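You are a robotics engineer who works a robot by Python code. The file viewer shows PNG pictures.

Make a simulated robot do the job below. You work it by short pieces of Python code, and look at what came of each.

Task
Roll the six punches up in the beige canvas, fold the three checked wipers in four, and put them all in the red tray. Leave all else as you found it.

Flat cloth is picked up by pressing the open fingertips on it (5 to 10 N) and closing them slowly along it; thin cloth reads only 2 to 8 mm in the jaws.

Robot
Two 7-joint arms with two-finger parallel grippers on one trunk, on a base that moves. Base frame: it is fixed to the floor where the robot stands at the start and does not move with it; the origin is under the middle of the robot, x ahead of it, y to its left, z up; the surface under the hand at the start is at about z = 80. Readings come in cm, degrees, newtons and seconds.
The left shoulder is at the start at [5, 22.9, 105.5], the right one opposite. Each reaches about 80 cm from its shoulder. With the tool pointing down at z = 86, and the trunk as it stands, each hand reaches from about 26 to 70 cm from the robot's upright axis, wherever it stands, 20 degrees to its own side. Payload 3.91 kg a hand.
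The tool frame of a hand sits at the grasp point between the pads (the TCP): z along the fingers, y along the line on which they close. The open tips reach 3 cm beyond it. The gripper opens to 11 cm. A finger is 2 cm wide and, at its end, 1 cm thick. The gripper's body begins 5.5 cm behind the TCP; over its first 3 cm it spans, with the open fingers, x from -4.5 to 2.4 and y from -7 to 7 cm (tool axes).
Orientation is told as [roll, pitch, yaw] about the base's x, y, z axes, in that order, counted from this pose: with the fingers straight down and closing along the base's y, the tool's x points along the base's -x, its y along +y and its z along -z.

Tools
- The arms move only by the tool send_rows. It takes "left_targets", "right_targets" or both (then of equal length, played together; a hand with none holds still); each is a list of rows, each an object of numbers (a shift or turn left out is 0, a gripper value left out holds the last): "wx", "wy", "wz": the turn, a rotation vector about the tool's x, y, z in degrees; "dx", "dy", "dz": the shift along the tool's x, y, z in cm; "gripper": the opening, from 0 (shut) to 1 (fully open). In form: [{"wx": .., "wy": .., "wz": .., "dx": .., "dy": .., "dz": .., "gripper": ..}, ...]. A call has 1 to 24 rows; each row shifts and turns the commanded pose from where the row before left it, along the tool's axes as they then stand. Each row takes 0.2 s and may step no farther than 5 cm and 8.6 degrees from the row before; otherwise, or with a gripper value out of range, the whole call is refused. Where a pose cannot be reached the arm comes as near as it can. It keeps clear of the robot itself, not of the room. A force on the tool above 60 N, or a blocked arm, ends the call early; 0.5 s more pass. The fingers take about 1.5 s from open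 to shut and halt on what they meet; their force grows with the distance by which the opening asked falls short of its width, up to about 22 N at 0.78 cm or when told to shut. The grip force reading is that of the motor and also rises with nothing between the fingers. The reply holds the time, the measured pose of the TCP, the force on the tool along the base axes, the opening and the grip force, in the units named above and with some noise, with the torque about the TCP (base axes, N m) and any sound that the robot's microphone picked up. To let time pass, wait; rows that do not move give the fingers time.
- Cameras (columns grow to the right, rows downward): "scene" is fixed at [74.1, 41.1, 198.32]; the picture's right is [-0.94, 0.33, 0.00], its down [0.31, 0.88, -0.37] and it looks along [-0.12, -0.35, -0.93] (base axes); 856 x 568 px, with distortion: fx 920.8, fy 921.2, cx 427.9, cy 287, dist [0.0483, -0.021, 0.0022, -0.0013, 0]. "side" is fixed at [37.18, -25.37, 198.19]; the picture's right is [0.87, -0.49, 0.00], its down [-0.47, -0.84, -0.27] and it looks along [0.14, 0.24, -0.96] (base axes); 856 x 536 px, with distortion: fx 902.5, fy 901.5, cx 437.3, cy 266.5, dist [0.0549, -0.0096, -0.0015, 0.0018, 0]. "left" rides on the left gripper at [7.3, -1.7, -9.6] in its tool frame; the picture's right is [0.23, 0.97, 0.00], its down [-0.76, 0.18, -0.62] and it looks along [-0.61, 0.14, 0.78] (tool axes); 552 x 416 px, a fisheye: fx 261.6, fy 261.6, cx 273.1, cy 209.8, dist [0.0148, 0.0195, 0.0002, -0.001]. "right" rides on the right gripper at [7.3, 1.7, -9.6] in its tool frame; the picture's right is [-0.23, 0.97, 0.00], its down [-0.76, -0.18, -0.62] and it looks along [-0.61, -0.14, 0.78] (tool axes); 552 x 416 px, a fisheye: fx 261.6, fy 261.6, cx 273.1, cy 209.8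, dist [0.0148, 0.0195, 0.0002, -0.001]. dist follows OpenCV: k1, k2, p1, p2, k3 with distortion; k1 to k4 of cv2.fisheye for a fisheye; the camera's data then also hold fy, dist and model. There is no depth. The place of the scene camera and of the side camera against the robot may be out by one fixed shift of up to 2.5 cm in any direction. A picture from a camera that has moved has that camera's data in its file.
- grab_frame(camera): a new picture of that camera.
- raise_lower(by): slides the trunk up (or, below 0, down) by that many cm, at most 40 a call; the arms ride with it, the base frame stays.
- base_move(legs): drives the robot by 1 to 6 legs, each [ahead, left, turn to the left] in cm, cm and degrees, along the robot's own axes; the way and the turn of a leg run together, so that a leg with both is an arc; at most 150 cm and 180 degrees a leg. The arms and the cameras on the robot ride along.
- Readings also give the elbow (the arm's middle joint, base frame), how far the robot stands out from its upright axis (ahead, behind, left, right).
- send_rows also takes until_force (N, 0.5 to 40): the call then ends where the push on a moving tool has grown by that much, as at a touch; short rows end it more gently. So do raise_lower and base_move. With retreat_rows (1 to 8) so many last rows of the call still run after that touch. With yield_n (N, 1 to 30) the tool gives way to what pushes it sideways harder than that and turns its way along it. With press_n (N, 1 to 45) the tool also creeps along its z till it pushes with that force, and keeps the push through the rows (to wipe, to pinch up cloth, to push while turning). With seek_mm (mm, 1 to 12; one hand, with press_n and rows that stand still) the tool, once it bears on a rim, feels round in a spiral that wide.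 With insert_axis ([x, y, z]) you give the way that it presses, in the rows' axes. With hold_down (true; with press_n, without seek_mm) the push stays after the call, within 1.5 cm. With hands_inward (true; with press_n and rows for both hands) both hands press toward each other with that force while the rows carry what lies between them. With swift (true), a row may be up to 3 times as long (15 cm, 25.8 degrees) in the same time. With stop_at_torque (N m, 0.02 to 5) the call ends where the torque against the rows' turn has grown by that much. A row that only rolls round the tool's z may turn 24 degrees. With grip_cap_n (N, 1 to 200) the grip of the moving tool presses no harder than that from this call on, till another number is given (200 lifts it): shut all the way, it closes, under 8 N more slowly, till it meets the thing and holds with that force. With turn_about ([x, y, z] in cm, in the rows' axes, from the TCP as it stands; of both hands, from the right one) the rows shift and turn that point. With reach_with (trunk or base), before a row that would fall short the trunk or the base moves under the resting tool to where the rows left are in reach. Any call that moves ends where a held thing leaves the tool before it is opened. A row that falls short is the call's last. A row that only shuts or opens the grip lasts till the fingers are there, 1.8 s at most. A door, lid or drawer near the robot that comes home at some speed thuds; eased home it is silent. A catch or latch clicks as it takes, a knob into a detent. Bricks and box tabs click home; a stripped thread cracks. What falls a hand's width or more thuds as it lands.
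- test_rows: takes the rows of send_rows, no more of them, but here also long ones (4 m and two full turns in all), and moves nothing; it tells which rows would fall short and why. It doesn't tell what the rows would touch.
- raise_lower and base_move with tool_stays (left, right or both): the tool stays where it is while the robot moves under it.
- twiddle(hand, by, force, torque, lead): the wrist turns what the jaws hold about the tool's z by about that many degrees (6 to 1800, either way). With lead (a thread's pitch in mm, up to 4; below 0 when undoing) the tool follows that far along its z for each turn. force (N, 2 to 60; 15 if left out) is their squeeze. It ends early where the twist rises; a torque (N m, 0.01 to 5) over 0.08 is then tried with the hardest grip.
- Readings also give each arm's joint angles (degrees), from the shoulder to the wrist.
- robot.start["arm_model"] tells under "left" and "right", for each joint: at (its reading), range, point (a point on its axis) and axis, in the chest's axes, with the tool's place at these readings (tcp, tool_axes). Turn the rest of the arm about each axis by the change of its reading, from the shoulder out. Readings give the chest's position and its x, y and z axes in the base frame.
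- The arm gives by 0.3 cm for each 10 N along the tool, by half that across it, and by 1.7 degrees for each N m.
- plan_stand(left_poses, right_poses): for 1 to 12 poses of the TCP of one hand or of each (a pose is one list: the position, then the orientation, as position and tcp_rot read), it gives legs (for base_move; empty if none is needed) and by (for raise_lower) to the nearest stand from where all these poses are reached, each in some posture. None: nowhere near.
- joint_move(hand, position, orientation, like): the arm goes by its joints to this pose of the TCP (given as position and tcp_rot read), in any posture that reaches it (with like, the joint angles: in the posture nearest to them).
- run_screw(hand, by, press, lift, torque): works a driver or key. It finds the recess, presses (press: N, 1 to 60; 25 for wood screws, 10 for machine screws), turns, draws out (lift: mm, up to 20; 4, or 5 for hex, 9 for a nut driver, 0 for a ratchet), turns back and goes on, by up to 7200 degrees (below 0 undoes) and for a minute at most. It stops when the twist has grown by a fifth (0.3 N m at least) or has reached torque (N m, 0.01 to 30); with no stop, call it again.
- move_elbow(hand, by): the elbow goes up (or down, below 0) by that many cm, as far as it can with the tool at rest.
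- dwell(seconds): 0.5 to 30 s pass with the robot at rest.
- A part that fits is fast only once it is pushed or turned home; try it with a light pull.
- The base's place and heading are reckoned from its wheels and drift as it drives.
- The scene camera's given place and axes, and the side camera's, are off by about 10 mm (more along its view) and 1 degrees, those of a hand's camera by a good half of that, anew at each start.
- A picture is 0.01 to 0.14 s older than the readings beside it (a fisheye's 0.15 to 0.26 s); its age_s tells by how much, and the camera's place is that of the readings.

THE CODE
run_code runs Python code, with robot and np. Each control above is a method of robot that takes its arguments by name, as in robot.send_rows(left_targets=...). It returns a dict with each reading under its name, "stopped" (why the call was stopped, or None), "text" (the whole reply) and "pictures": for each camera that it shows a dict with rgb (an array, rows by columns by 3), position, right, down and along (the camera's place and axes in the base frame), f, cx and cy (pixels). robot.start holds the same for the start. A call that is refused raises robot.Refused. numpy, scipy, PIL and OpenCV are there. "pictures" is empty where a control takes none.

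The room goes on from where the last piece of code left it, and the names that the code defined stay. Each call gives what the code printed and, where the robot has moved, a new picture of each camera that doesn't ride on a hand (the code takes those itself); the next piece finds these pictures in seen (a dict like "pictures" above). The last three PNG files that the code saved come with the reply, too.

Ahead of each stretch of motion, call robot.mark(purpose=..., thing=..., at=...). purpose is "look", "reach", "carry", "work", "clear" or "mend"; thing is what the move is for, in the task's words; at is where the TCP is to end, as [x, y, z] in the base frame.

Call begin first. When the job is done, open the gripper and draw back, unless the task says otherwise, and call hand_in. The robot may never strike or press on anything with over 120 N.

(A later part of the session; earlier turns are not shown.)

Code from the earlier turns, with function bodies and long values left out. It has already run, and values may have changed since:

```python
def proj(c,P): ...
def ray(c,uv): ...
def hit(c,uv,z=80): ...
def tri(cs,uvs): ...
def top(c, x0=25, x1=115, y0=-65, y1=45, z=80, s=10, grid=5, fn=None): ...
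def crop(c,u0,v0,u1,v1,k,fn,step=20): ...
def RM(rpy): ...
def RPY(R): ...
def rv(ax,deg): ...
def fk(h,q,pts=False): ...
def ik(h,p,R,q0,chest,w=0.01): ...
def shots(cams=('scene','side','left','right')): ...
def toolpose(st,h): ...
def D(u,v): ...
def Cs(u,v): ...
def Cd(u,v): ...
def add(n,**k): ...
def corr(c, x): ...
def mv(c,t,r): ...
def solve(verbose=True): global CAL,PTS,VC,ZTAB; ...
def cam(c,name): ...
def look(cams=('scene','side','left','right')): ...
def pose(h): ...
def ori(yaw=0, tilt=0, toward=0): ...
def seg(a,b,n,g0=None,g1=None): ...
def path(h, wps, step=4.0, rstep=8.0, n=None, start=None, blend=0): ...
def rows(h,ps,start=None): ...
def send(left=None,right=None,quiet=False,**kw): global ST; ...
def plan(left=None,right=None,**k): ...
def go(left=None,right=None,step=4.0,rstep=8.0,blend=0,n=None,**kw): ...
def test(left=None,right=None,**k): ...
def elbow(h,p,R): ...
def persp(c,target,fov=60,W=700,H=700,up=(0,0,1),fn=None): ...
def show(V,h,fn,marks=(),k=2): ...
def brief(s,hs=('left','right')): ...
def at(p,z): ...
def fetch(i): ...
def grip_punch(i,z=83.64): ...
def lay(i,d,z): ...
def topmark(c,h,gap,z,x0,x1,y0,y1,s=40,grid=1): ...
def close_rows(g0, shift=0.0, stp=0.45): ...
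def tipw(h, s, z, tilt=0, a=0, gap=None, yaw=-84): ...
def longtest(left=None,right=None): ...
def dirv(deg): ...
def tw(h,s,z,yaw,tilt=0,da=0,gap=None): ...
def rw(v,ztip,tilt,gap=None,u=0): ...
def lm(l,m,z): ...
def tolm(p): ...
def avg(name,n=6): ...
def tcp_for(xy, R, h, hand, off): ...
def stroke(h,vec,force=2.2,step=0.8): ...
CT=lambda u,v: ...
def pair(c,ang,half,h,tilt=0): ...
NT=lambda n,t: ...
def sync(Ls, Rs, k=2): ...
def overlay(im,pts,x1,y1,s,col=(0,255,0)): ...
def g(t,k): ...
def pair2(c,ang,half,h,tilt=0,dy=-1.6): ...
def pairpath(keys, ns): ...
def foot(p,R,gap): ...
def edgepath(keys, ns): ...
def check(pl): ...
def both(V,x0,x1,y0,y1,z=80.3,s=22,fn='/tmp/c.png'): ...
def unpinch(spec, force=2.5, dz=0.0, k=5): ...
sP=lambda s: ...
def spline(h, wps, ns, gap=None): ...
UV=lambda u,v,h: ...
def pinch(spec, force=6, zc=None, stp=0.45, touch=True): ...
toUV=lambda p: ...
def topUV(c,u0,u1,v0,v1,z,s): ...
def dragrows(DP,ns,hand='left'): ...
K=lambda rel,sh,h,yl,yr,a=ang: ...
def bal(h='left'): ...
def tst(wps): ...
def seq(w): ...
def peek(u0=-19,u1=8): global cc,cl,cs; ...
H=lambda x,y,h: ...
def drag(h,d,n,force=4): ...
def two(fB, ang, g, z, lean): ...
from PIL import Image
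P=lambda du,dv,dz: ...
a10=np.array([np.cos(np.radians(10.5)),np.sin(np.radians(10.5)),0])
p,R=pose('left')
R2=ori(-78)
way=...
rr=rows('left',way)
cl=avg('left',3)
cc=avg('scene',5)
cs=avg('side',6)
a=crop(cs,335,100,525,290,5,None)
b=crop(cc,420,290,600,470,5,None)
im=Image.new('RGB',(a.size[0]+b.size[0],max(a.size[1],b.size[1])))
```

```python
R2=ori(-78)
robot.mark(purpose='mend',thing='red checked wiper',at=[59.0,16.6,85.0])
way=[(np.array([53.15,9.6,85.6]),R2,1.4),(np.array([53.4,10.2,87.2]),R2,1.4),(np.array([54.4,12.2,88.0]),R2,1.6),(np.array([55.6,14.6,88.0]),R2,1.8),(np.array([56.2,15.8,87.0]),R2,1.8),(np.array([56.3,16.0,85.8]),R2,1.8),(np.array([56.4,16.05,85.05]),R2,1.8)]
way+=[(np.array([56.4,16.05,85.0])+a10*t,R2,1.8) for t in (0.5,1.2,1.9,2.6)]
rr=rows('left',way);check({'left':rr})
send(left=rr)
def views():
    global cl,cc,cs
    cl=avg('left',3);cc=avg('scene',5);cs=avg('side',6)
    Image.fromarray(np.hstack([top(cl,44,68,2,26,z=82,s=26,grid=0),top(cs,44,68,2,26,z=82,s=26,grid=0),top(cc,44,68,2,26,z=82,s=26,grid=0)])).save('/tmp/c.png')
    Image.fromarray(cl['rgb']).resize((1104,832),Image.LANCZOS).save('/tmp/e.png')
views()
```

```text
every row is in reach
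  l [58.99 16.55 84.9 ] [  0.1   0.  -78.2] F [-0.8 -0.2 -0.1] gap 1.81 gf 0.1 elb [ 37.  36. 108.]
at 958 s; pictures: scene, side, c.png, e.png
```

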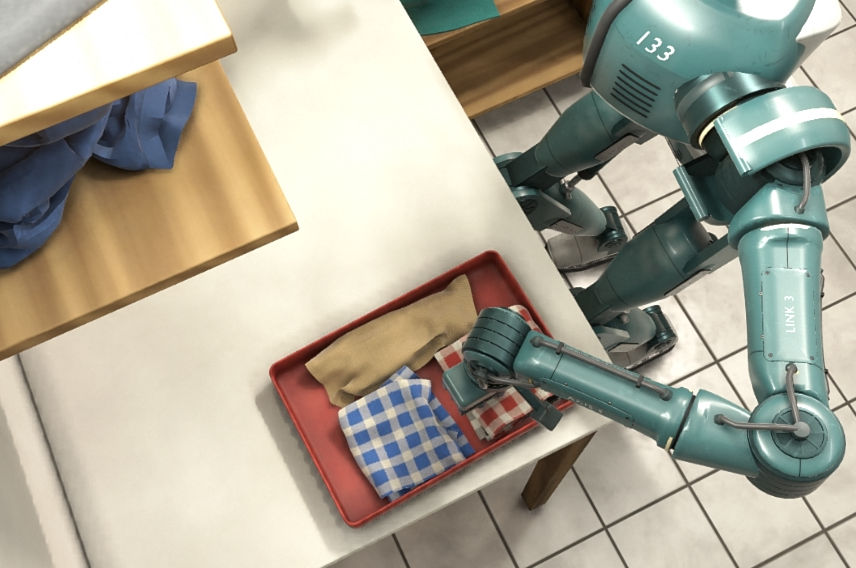

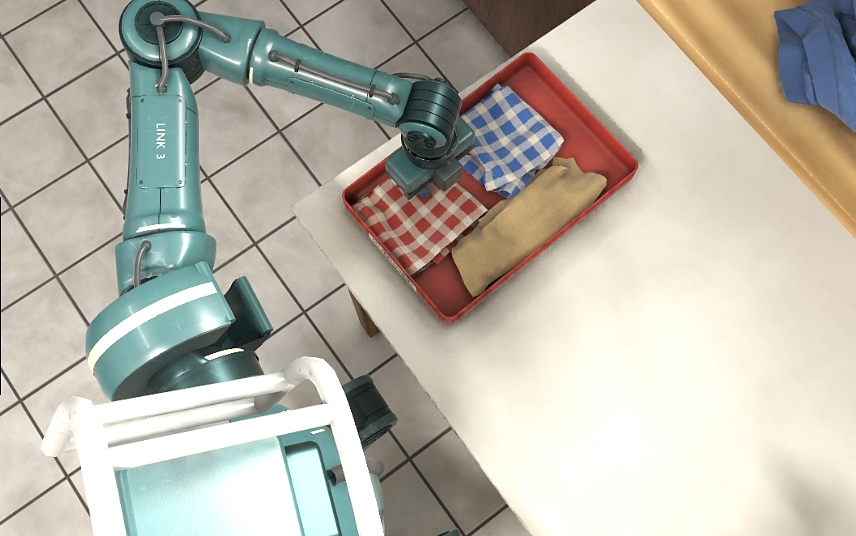

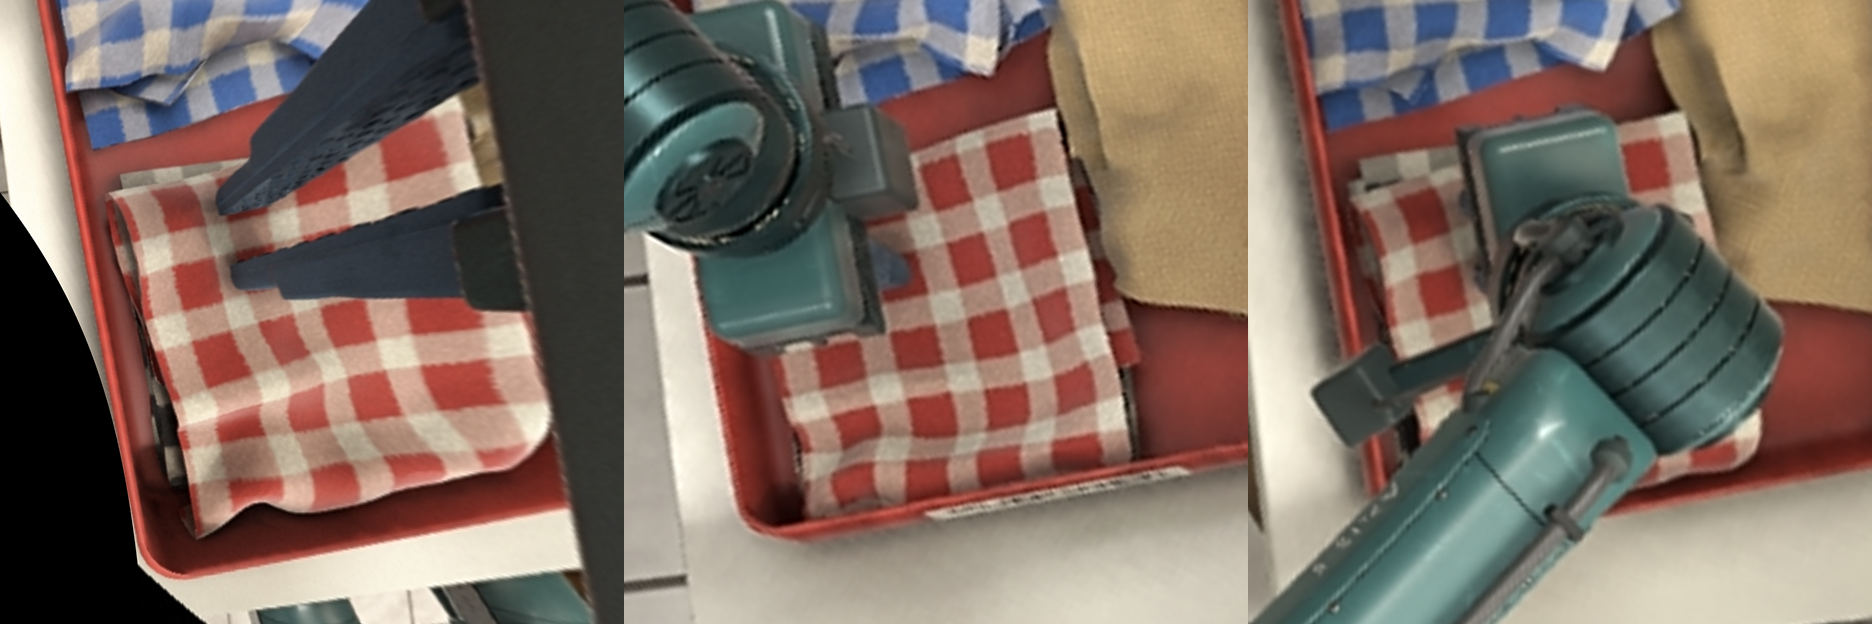

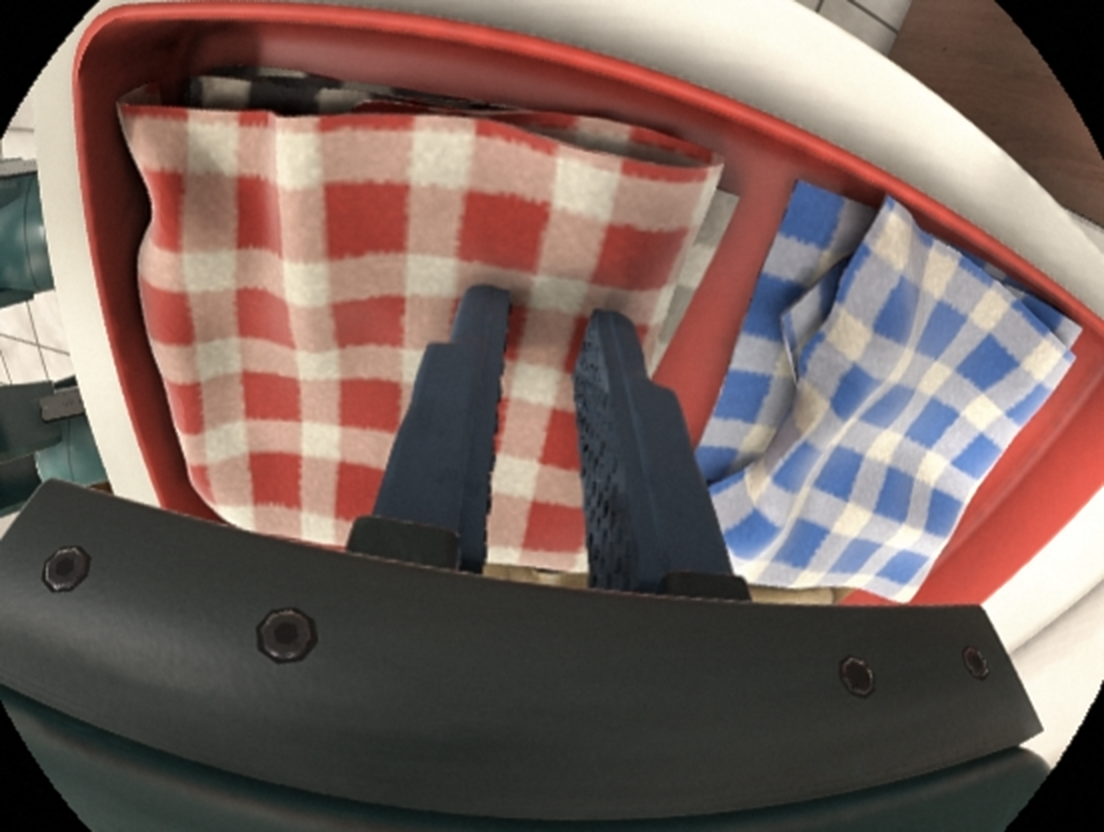

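```python
robot.mark(purpose='work',thing='red checked wiper',at=[59.9,12.6,85.1])
way=[(np.array([59.0,16.5,85.9]),R2,1.8),(np.array([58.5,15.6,86.9]),R2,1.8),(np.array([57.6,13.5,87.1]),R2,1.8),(np.array([57.1,12.3,86.3]),R2,1.8),(np.array([57.0,12.1,85.2]),R2,1.8)]
way+=[(np.array([57.0,12.1,85.1])+a10*t,R2,1.8) for t in (0.3,0.8,1.3,1.8)]
rr=rows('left',way);check({'left':rr})
send(left=rr)
views()
```

```text
every row is in reach
  l [58.81 12.42 85.11] [ -0.5  -0.1 -77.8] F [-0.5 -0.6  0. ] gap 1.81 gf 0.1 elb [ 39.  35. 108.]
at 960 s; pictures: scene, side, c.png, e.png
```

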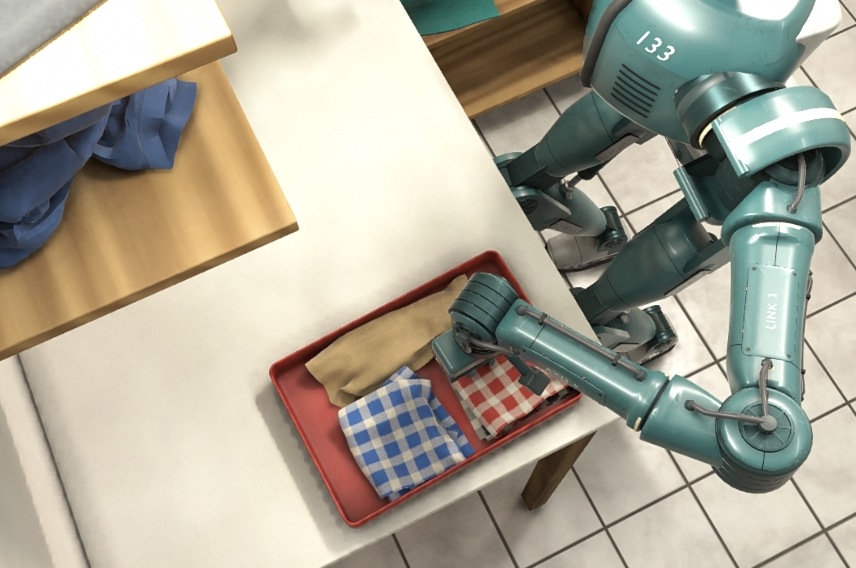

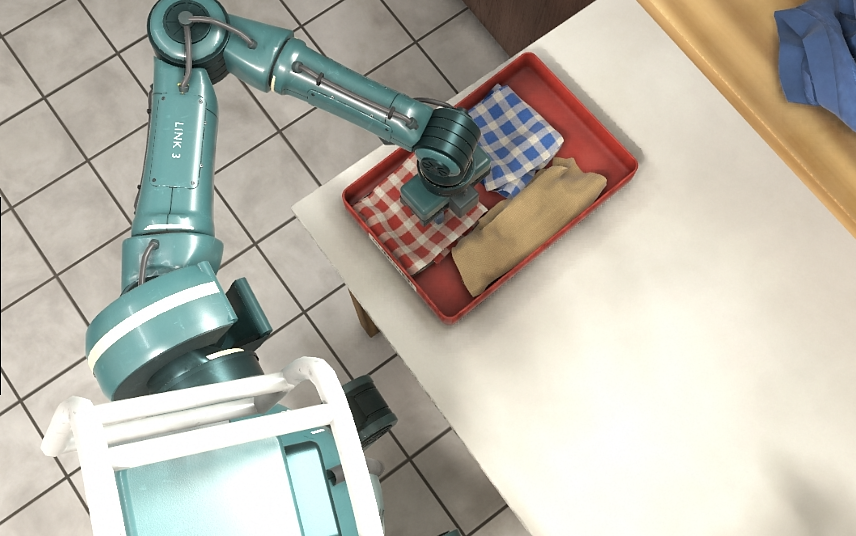

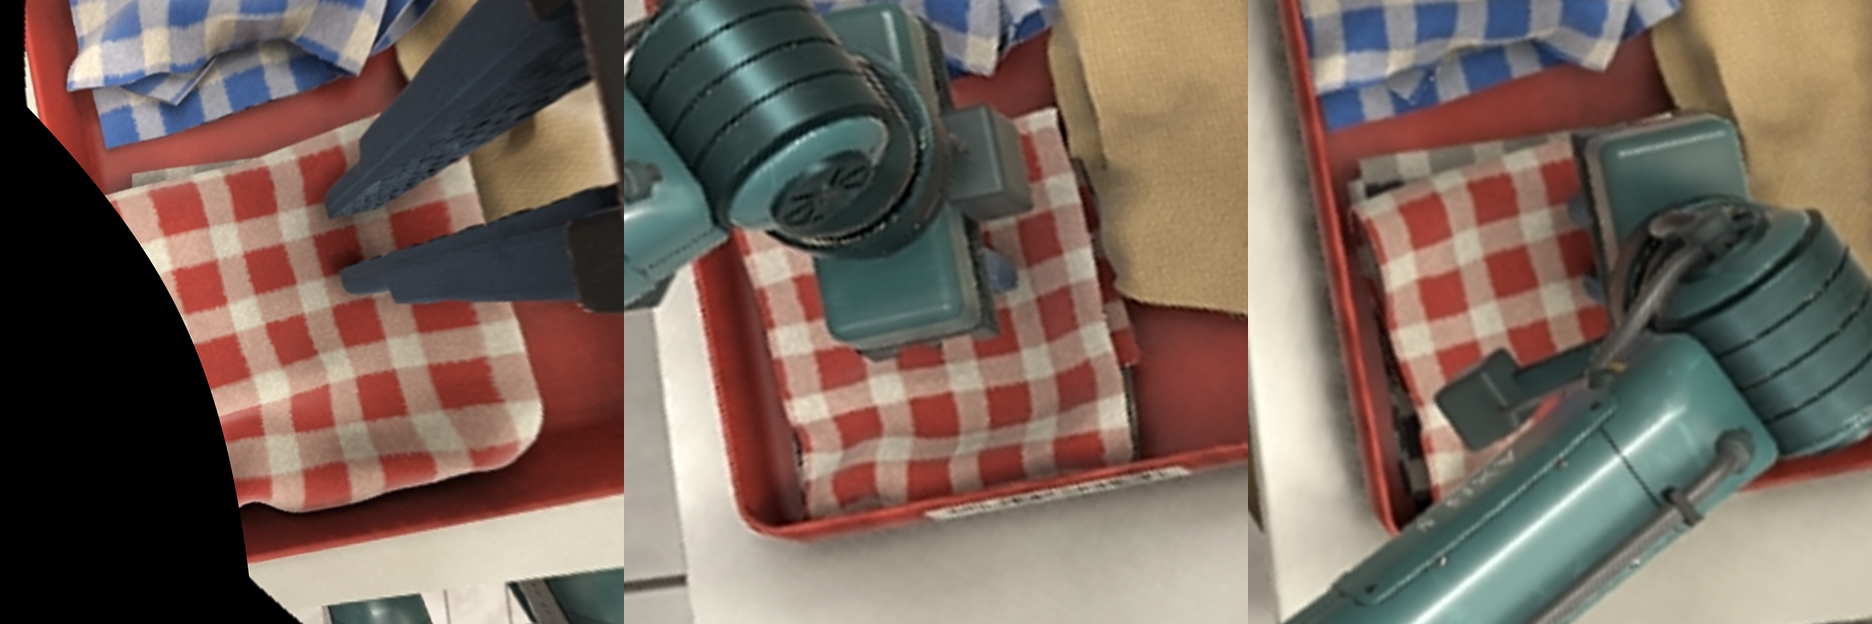

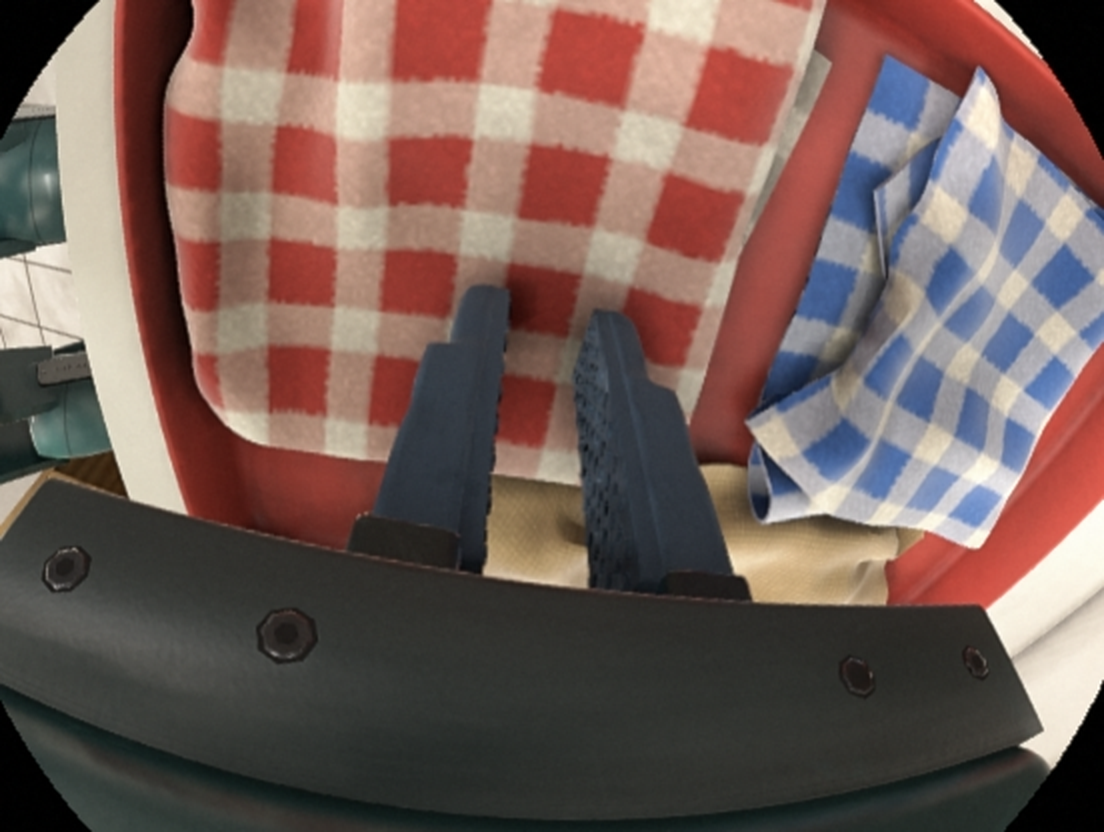

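```python
p,R=pose('left')
robot.mark(purpose='work',thing='red checked wiper',at=[60.5,12.7,84.65])
way=[(at(p[:2],84.65),R2,1.8)]+[(at(p[:2],84.62)+a10*t,R2,1.8) for t in (0.3,0.75,1.2,1.6)]
send(left=rows('left',way))
views()
```

```text
l [60.31 12.75 84.68] [  0.2   0.1 -77.7] F [-0.9 -0.3  0.5] gap 1.81 gf 0.0 elb [ 40.  35. 108.]
at 962 s; pictures: scene, side, c.png, e.png
```

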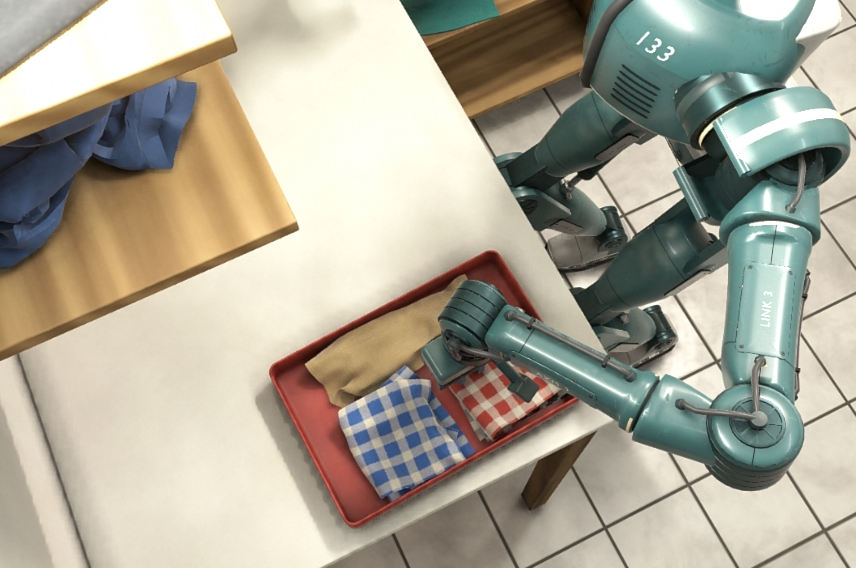

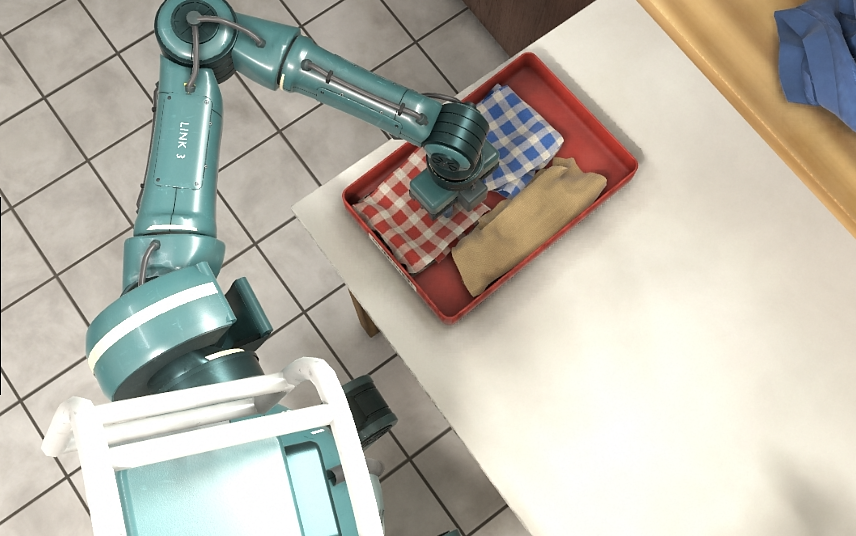

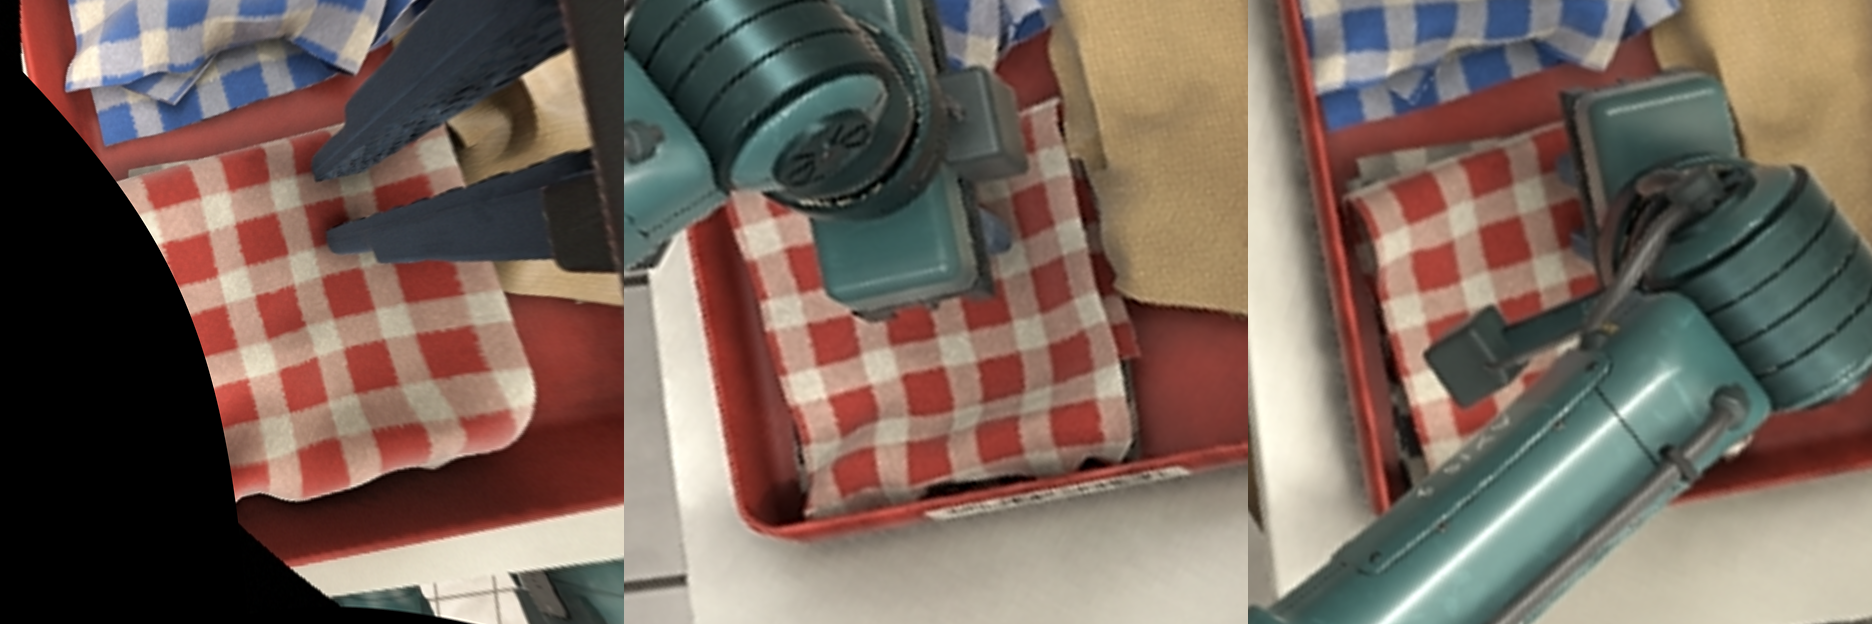

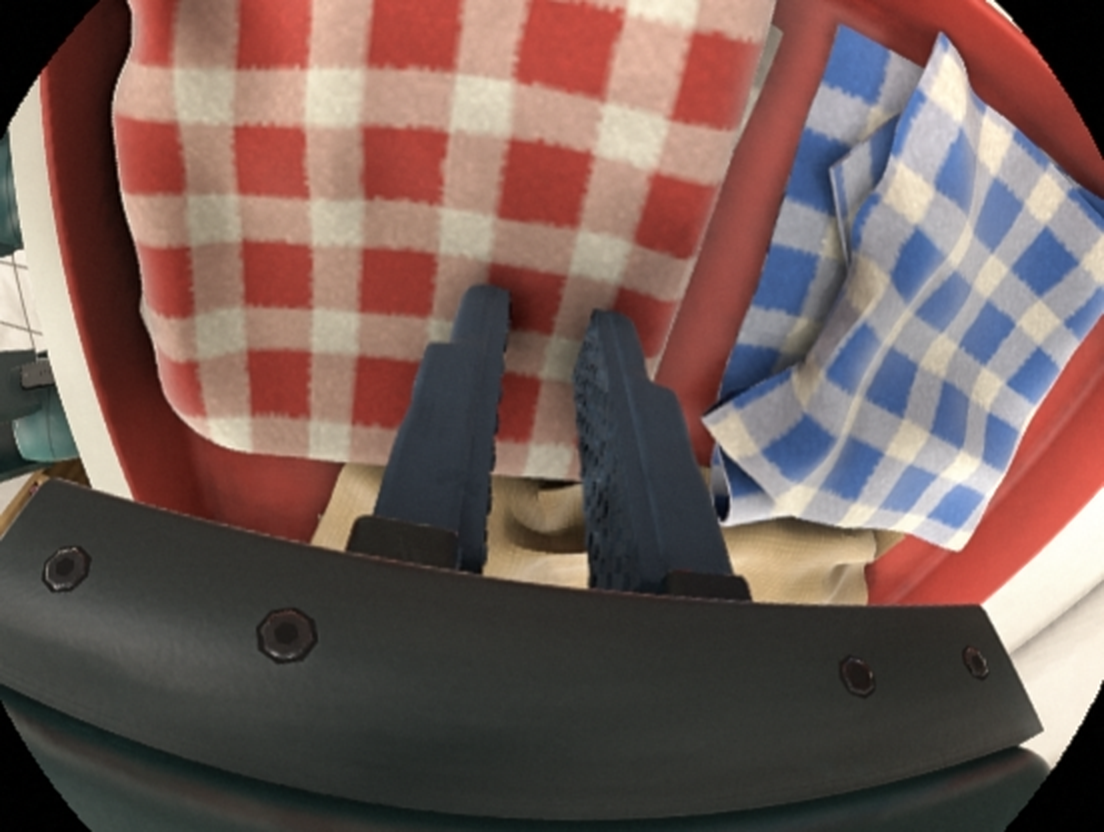

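```python
p,R=pose('left')
a6=np.array([np.cos(np.radians(4)),np.sin(np.radians(4)),0])
robot.mark(purpose='work',thing='red checked wiper',at=[61.7,12.85,84.6])
way=[(at(p[:2],84.58)+a6*t,R2,1.8) for t in (0.35,0.75,1.15,1.5)]
send(left=rows('left',way))
views()
```

```text
l [61.83 12.72 84.59] [  0.2   0.1 -78.3] F [-0.6  0.   0. ] gap 1.81 gf 0.0 elb [ 41.  34. 108.]
at 963 s; pictures: scene, side, c.png, e.png
```

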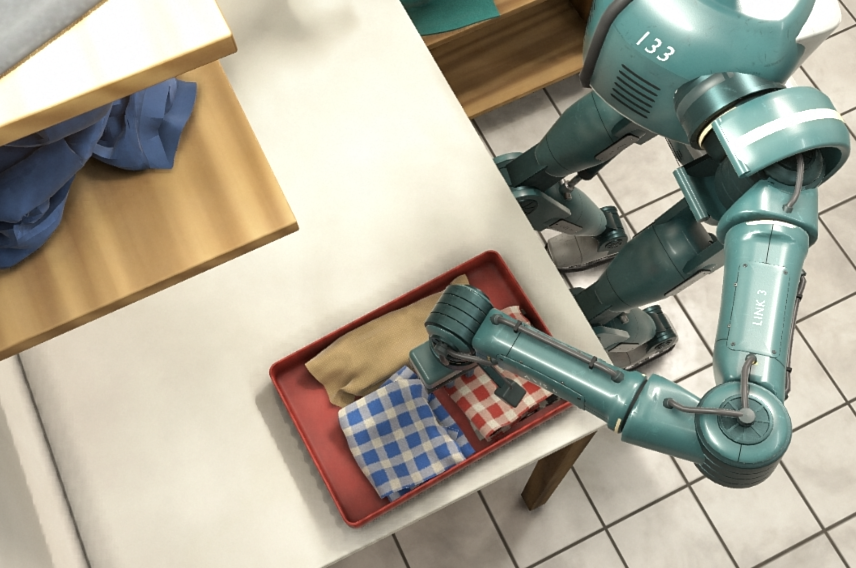

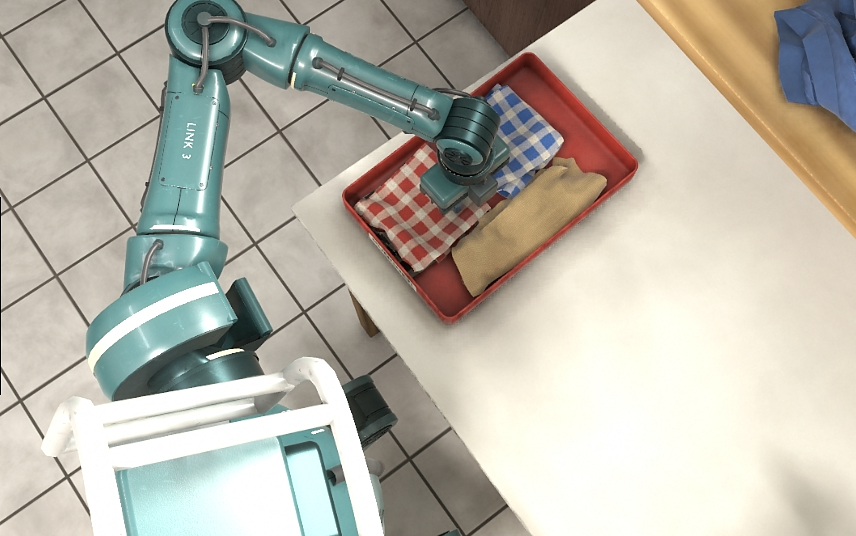

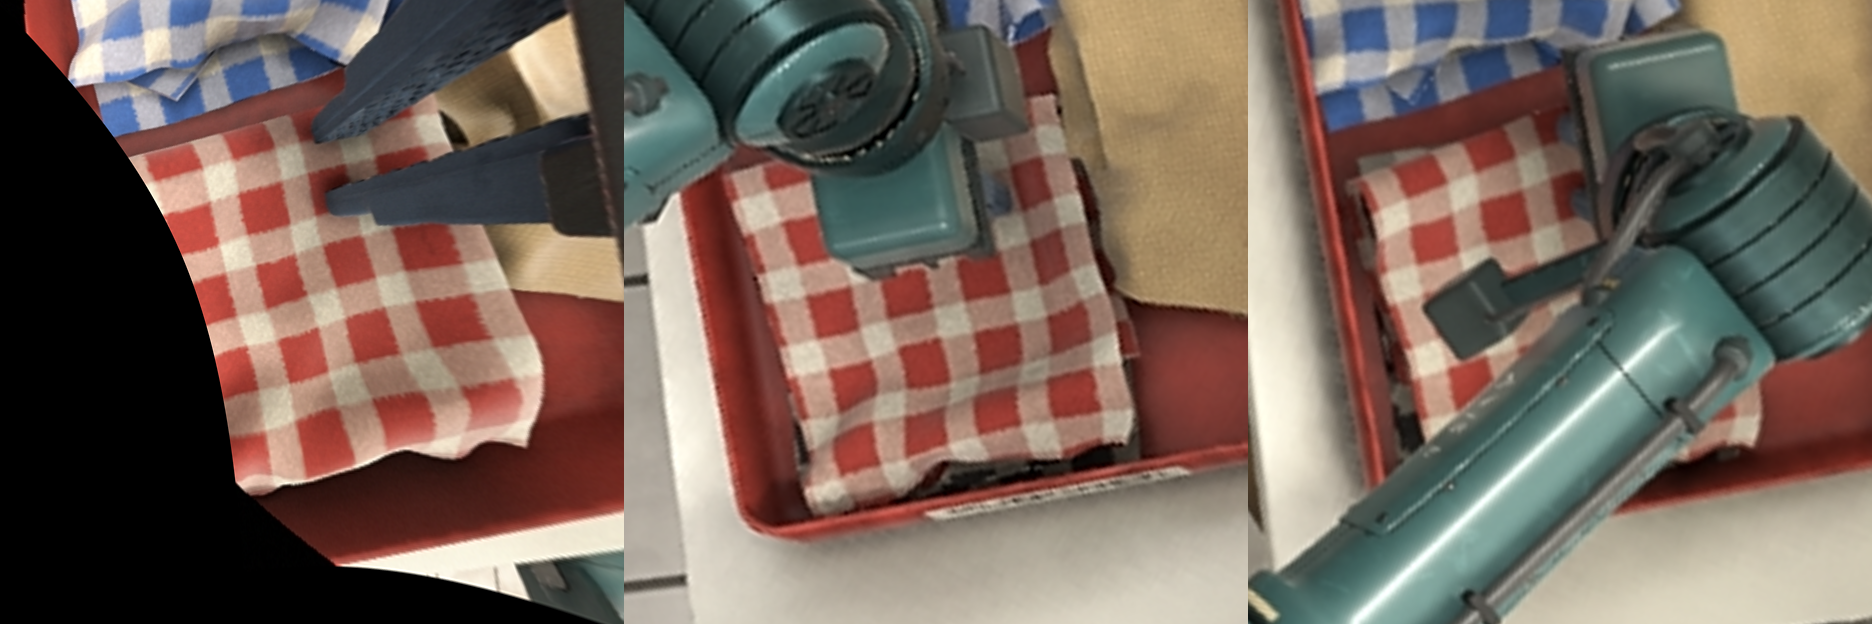

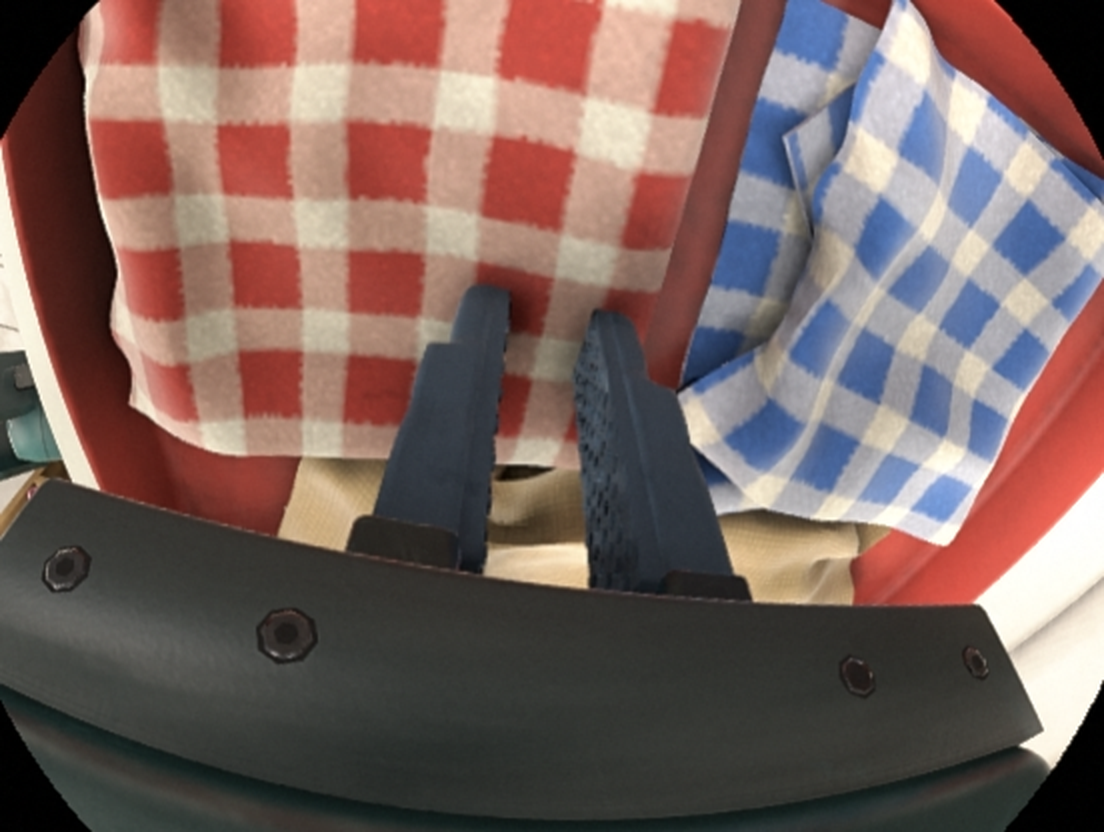

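```python
p,R=pose('left')
robot.mark(purpose='work',thing='red checked wiper',at=[60.9,12.6,84.6])
s=np.array([58.6,12.4,84.62])
way=[(at(p[:2],85.4),R2,1.8),(np.array([61.0,12.65,86.1]),R2,1.8),(np.array([59.4,12.5,86.1]),R2,1.8),(np.array([58.6,12.4,85.5]),R2,1.8),(s,R2,1.8)]
way+=[(s+a6*t,R2,1.8) for t in (0.3,0.8,1.3,1.8,2.3)]
rr=rows('left',way);check({'left':rr})
send(left=rr)
views()
```

```text
every row is in reach
  l [60.88 12.66 84.6 ] [  0.   -0.4 -78.3] F [-0.7  0.   0.1] gap 1.81 gf 0.0 elb [ 40.  34. 108.]
at 965 s; pictures: scene, side, c.png, e.png
```

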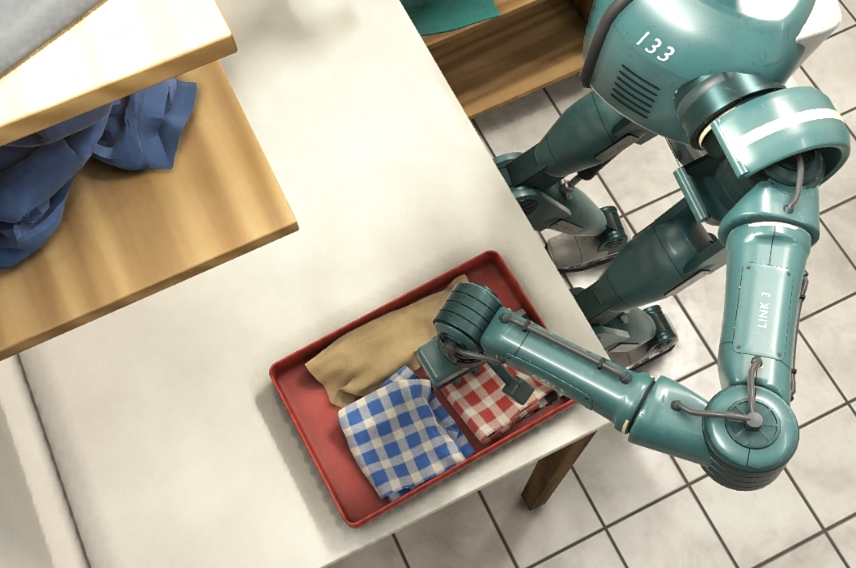

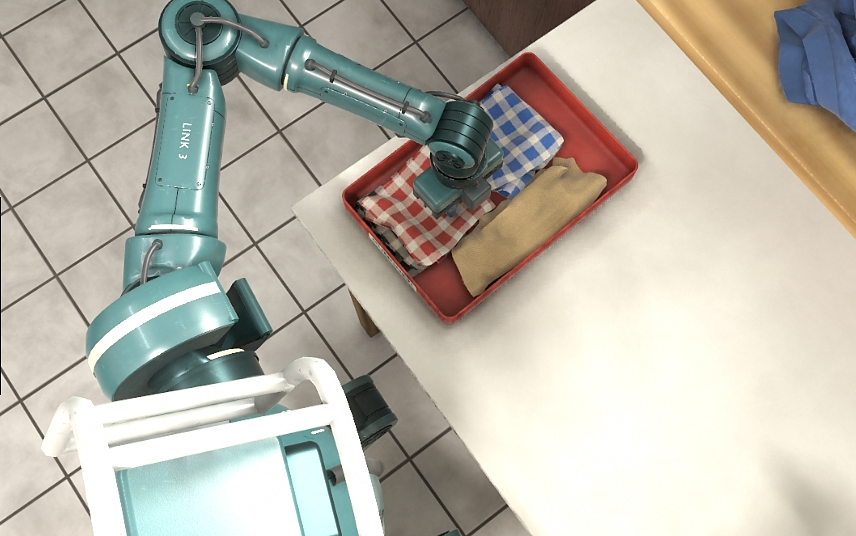

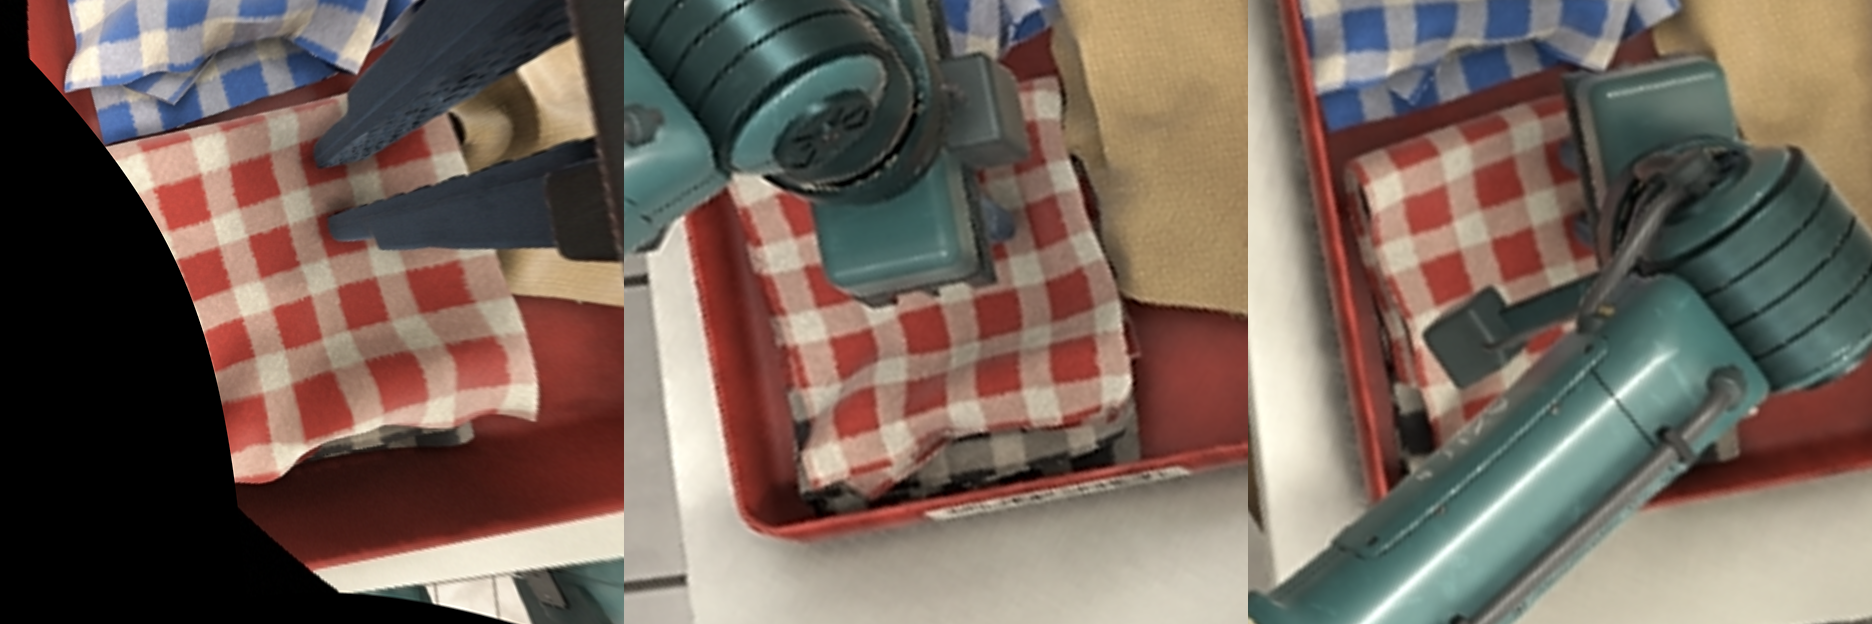

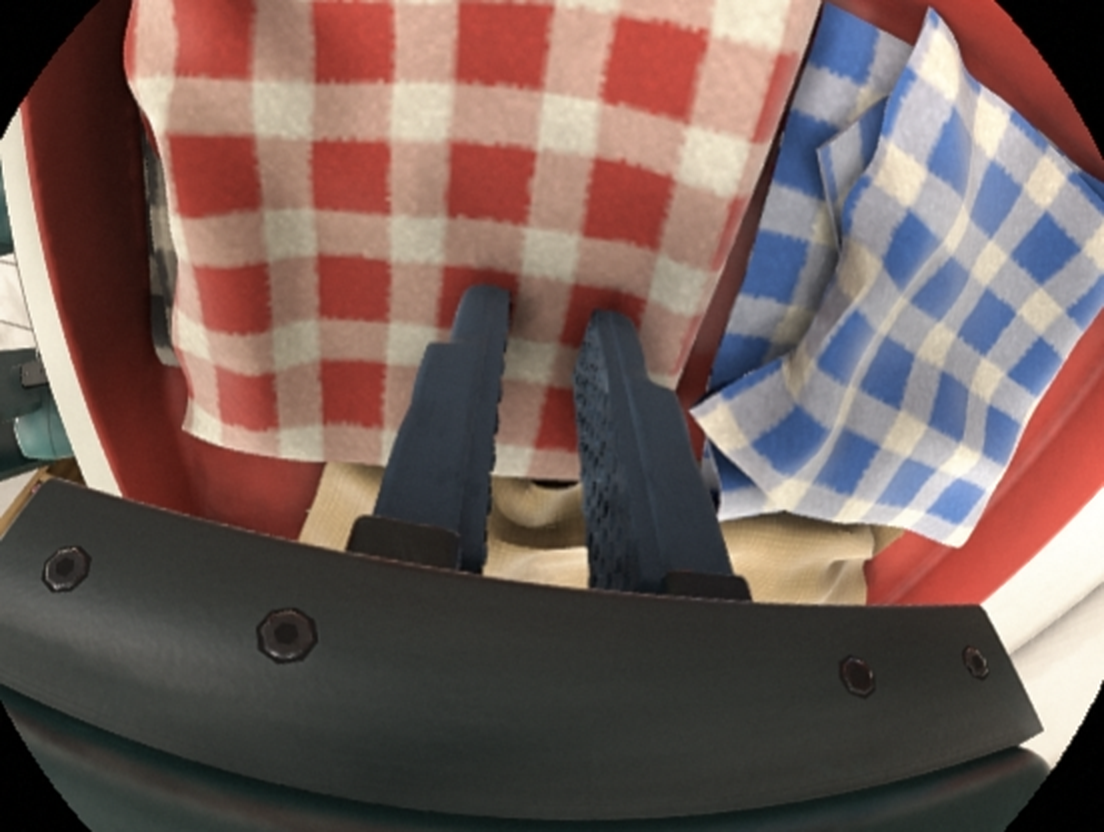

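```python
p,R=pose('left')
robot.mark(purpose='clear',thing='red checked wiper',at=[47.0,30.0,99.0])
way=[(p+np.array([0,0,0.9]),R2,1.8),(p+np.array([0,0,3.0]),R2,2.6),(np.array([60.2,13.5,90.8]),ori(-77),4),(np.array([58.5,15.6,93.8]),ori(-75),5.4),(np.array([56.0,18.7,96.1]),ori(-72),6.8),(np.array([53.2,22.2,97.7]),ori(-69),8.2),(np.array([50.4,25.7,98.6]),ori(-66),9.6),(np.array([48.1,28.6,99.0]),ori(-63),11),(np.array([47,30,99.0]),ori(-62),11)]
rr=rows('left',way);check({'left':rr})
send(left=rr)
cl=avg('left',3);cc=avg('scene',6);cs=avg('side',6)
Image.fromarray(np.hstack([top(cs,45,87,-4,28,z=82,s=28,grid=0),top(cc,45,87,-4,28,z=82,s=28,grid=0)])).save('/tmp/c.png')
Image.fromarray(cl['rgb']).resize((1104,832),Image.LANCZOS).save('/tmp/e.png')
a=crop(cs,335,40,645,330,3,None);b=crop(cc,265,240,590,530,2.9,None)
im=Image.new('RGB',(a.size[0]+b.size[0],max(a.size[1],b.size[1])));im.paste(a,(0,0));im.paste(b,(a.size[0],0));im.save('/tmp/d.png')
```

```text
every row is in reach
  l [46.93 29.93 99.15] [  0.2   0.2 -61.6] F [-0.6 -0.1  0.3] gap 10.99 gf 0.1 elb [ 21.  39. 105.]
at 967 s; pictures: scene, side, c.png, e.png, d.png
```

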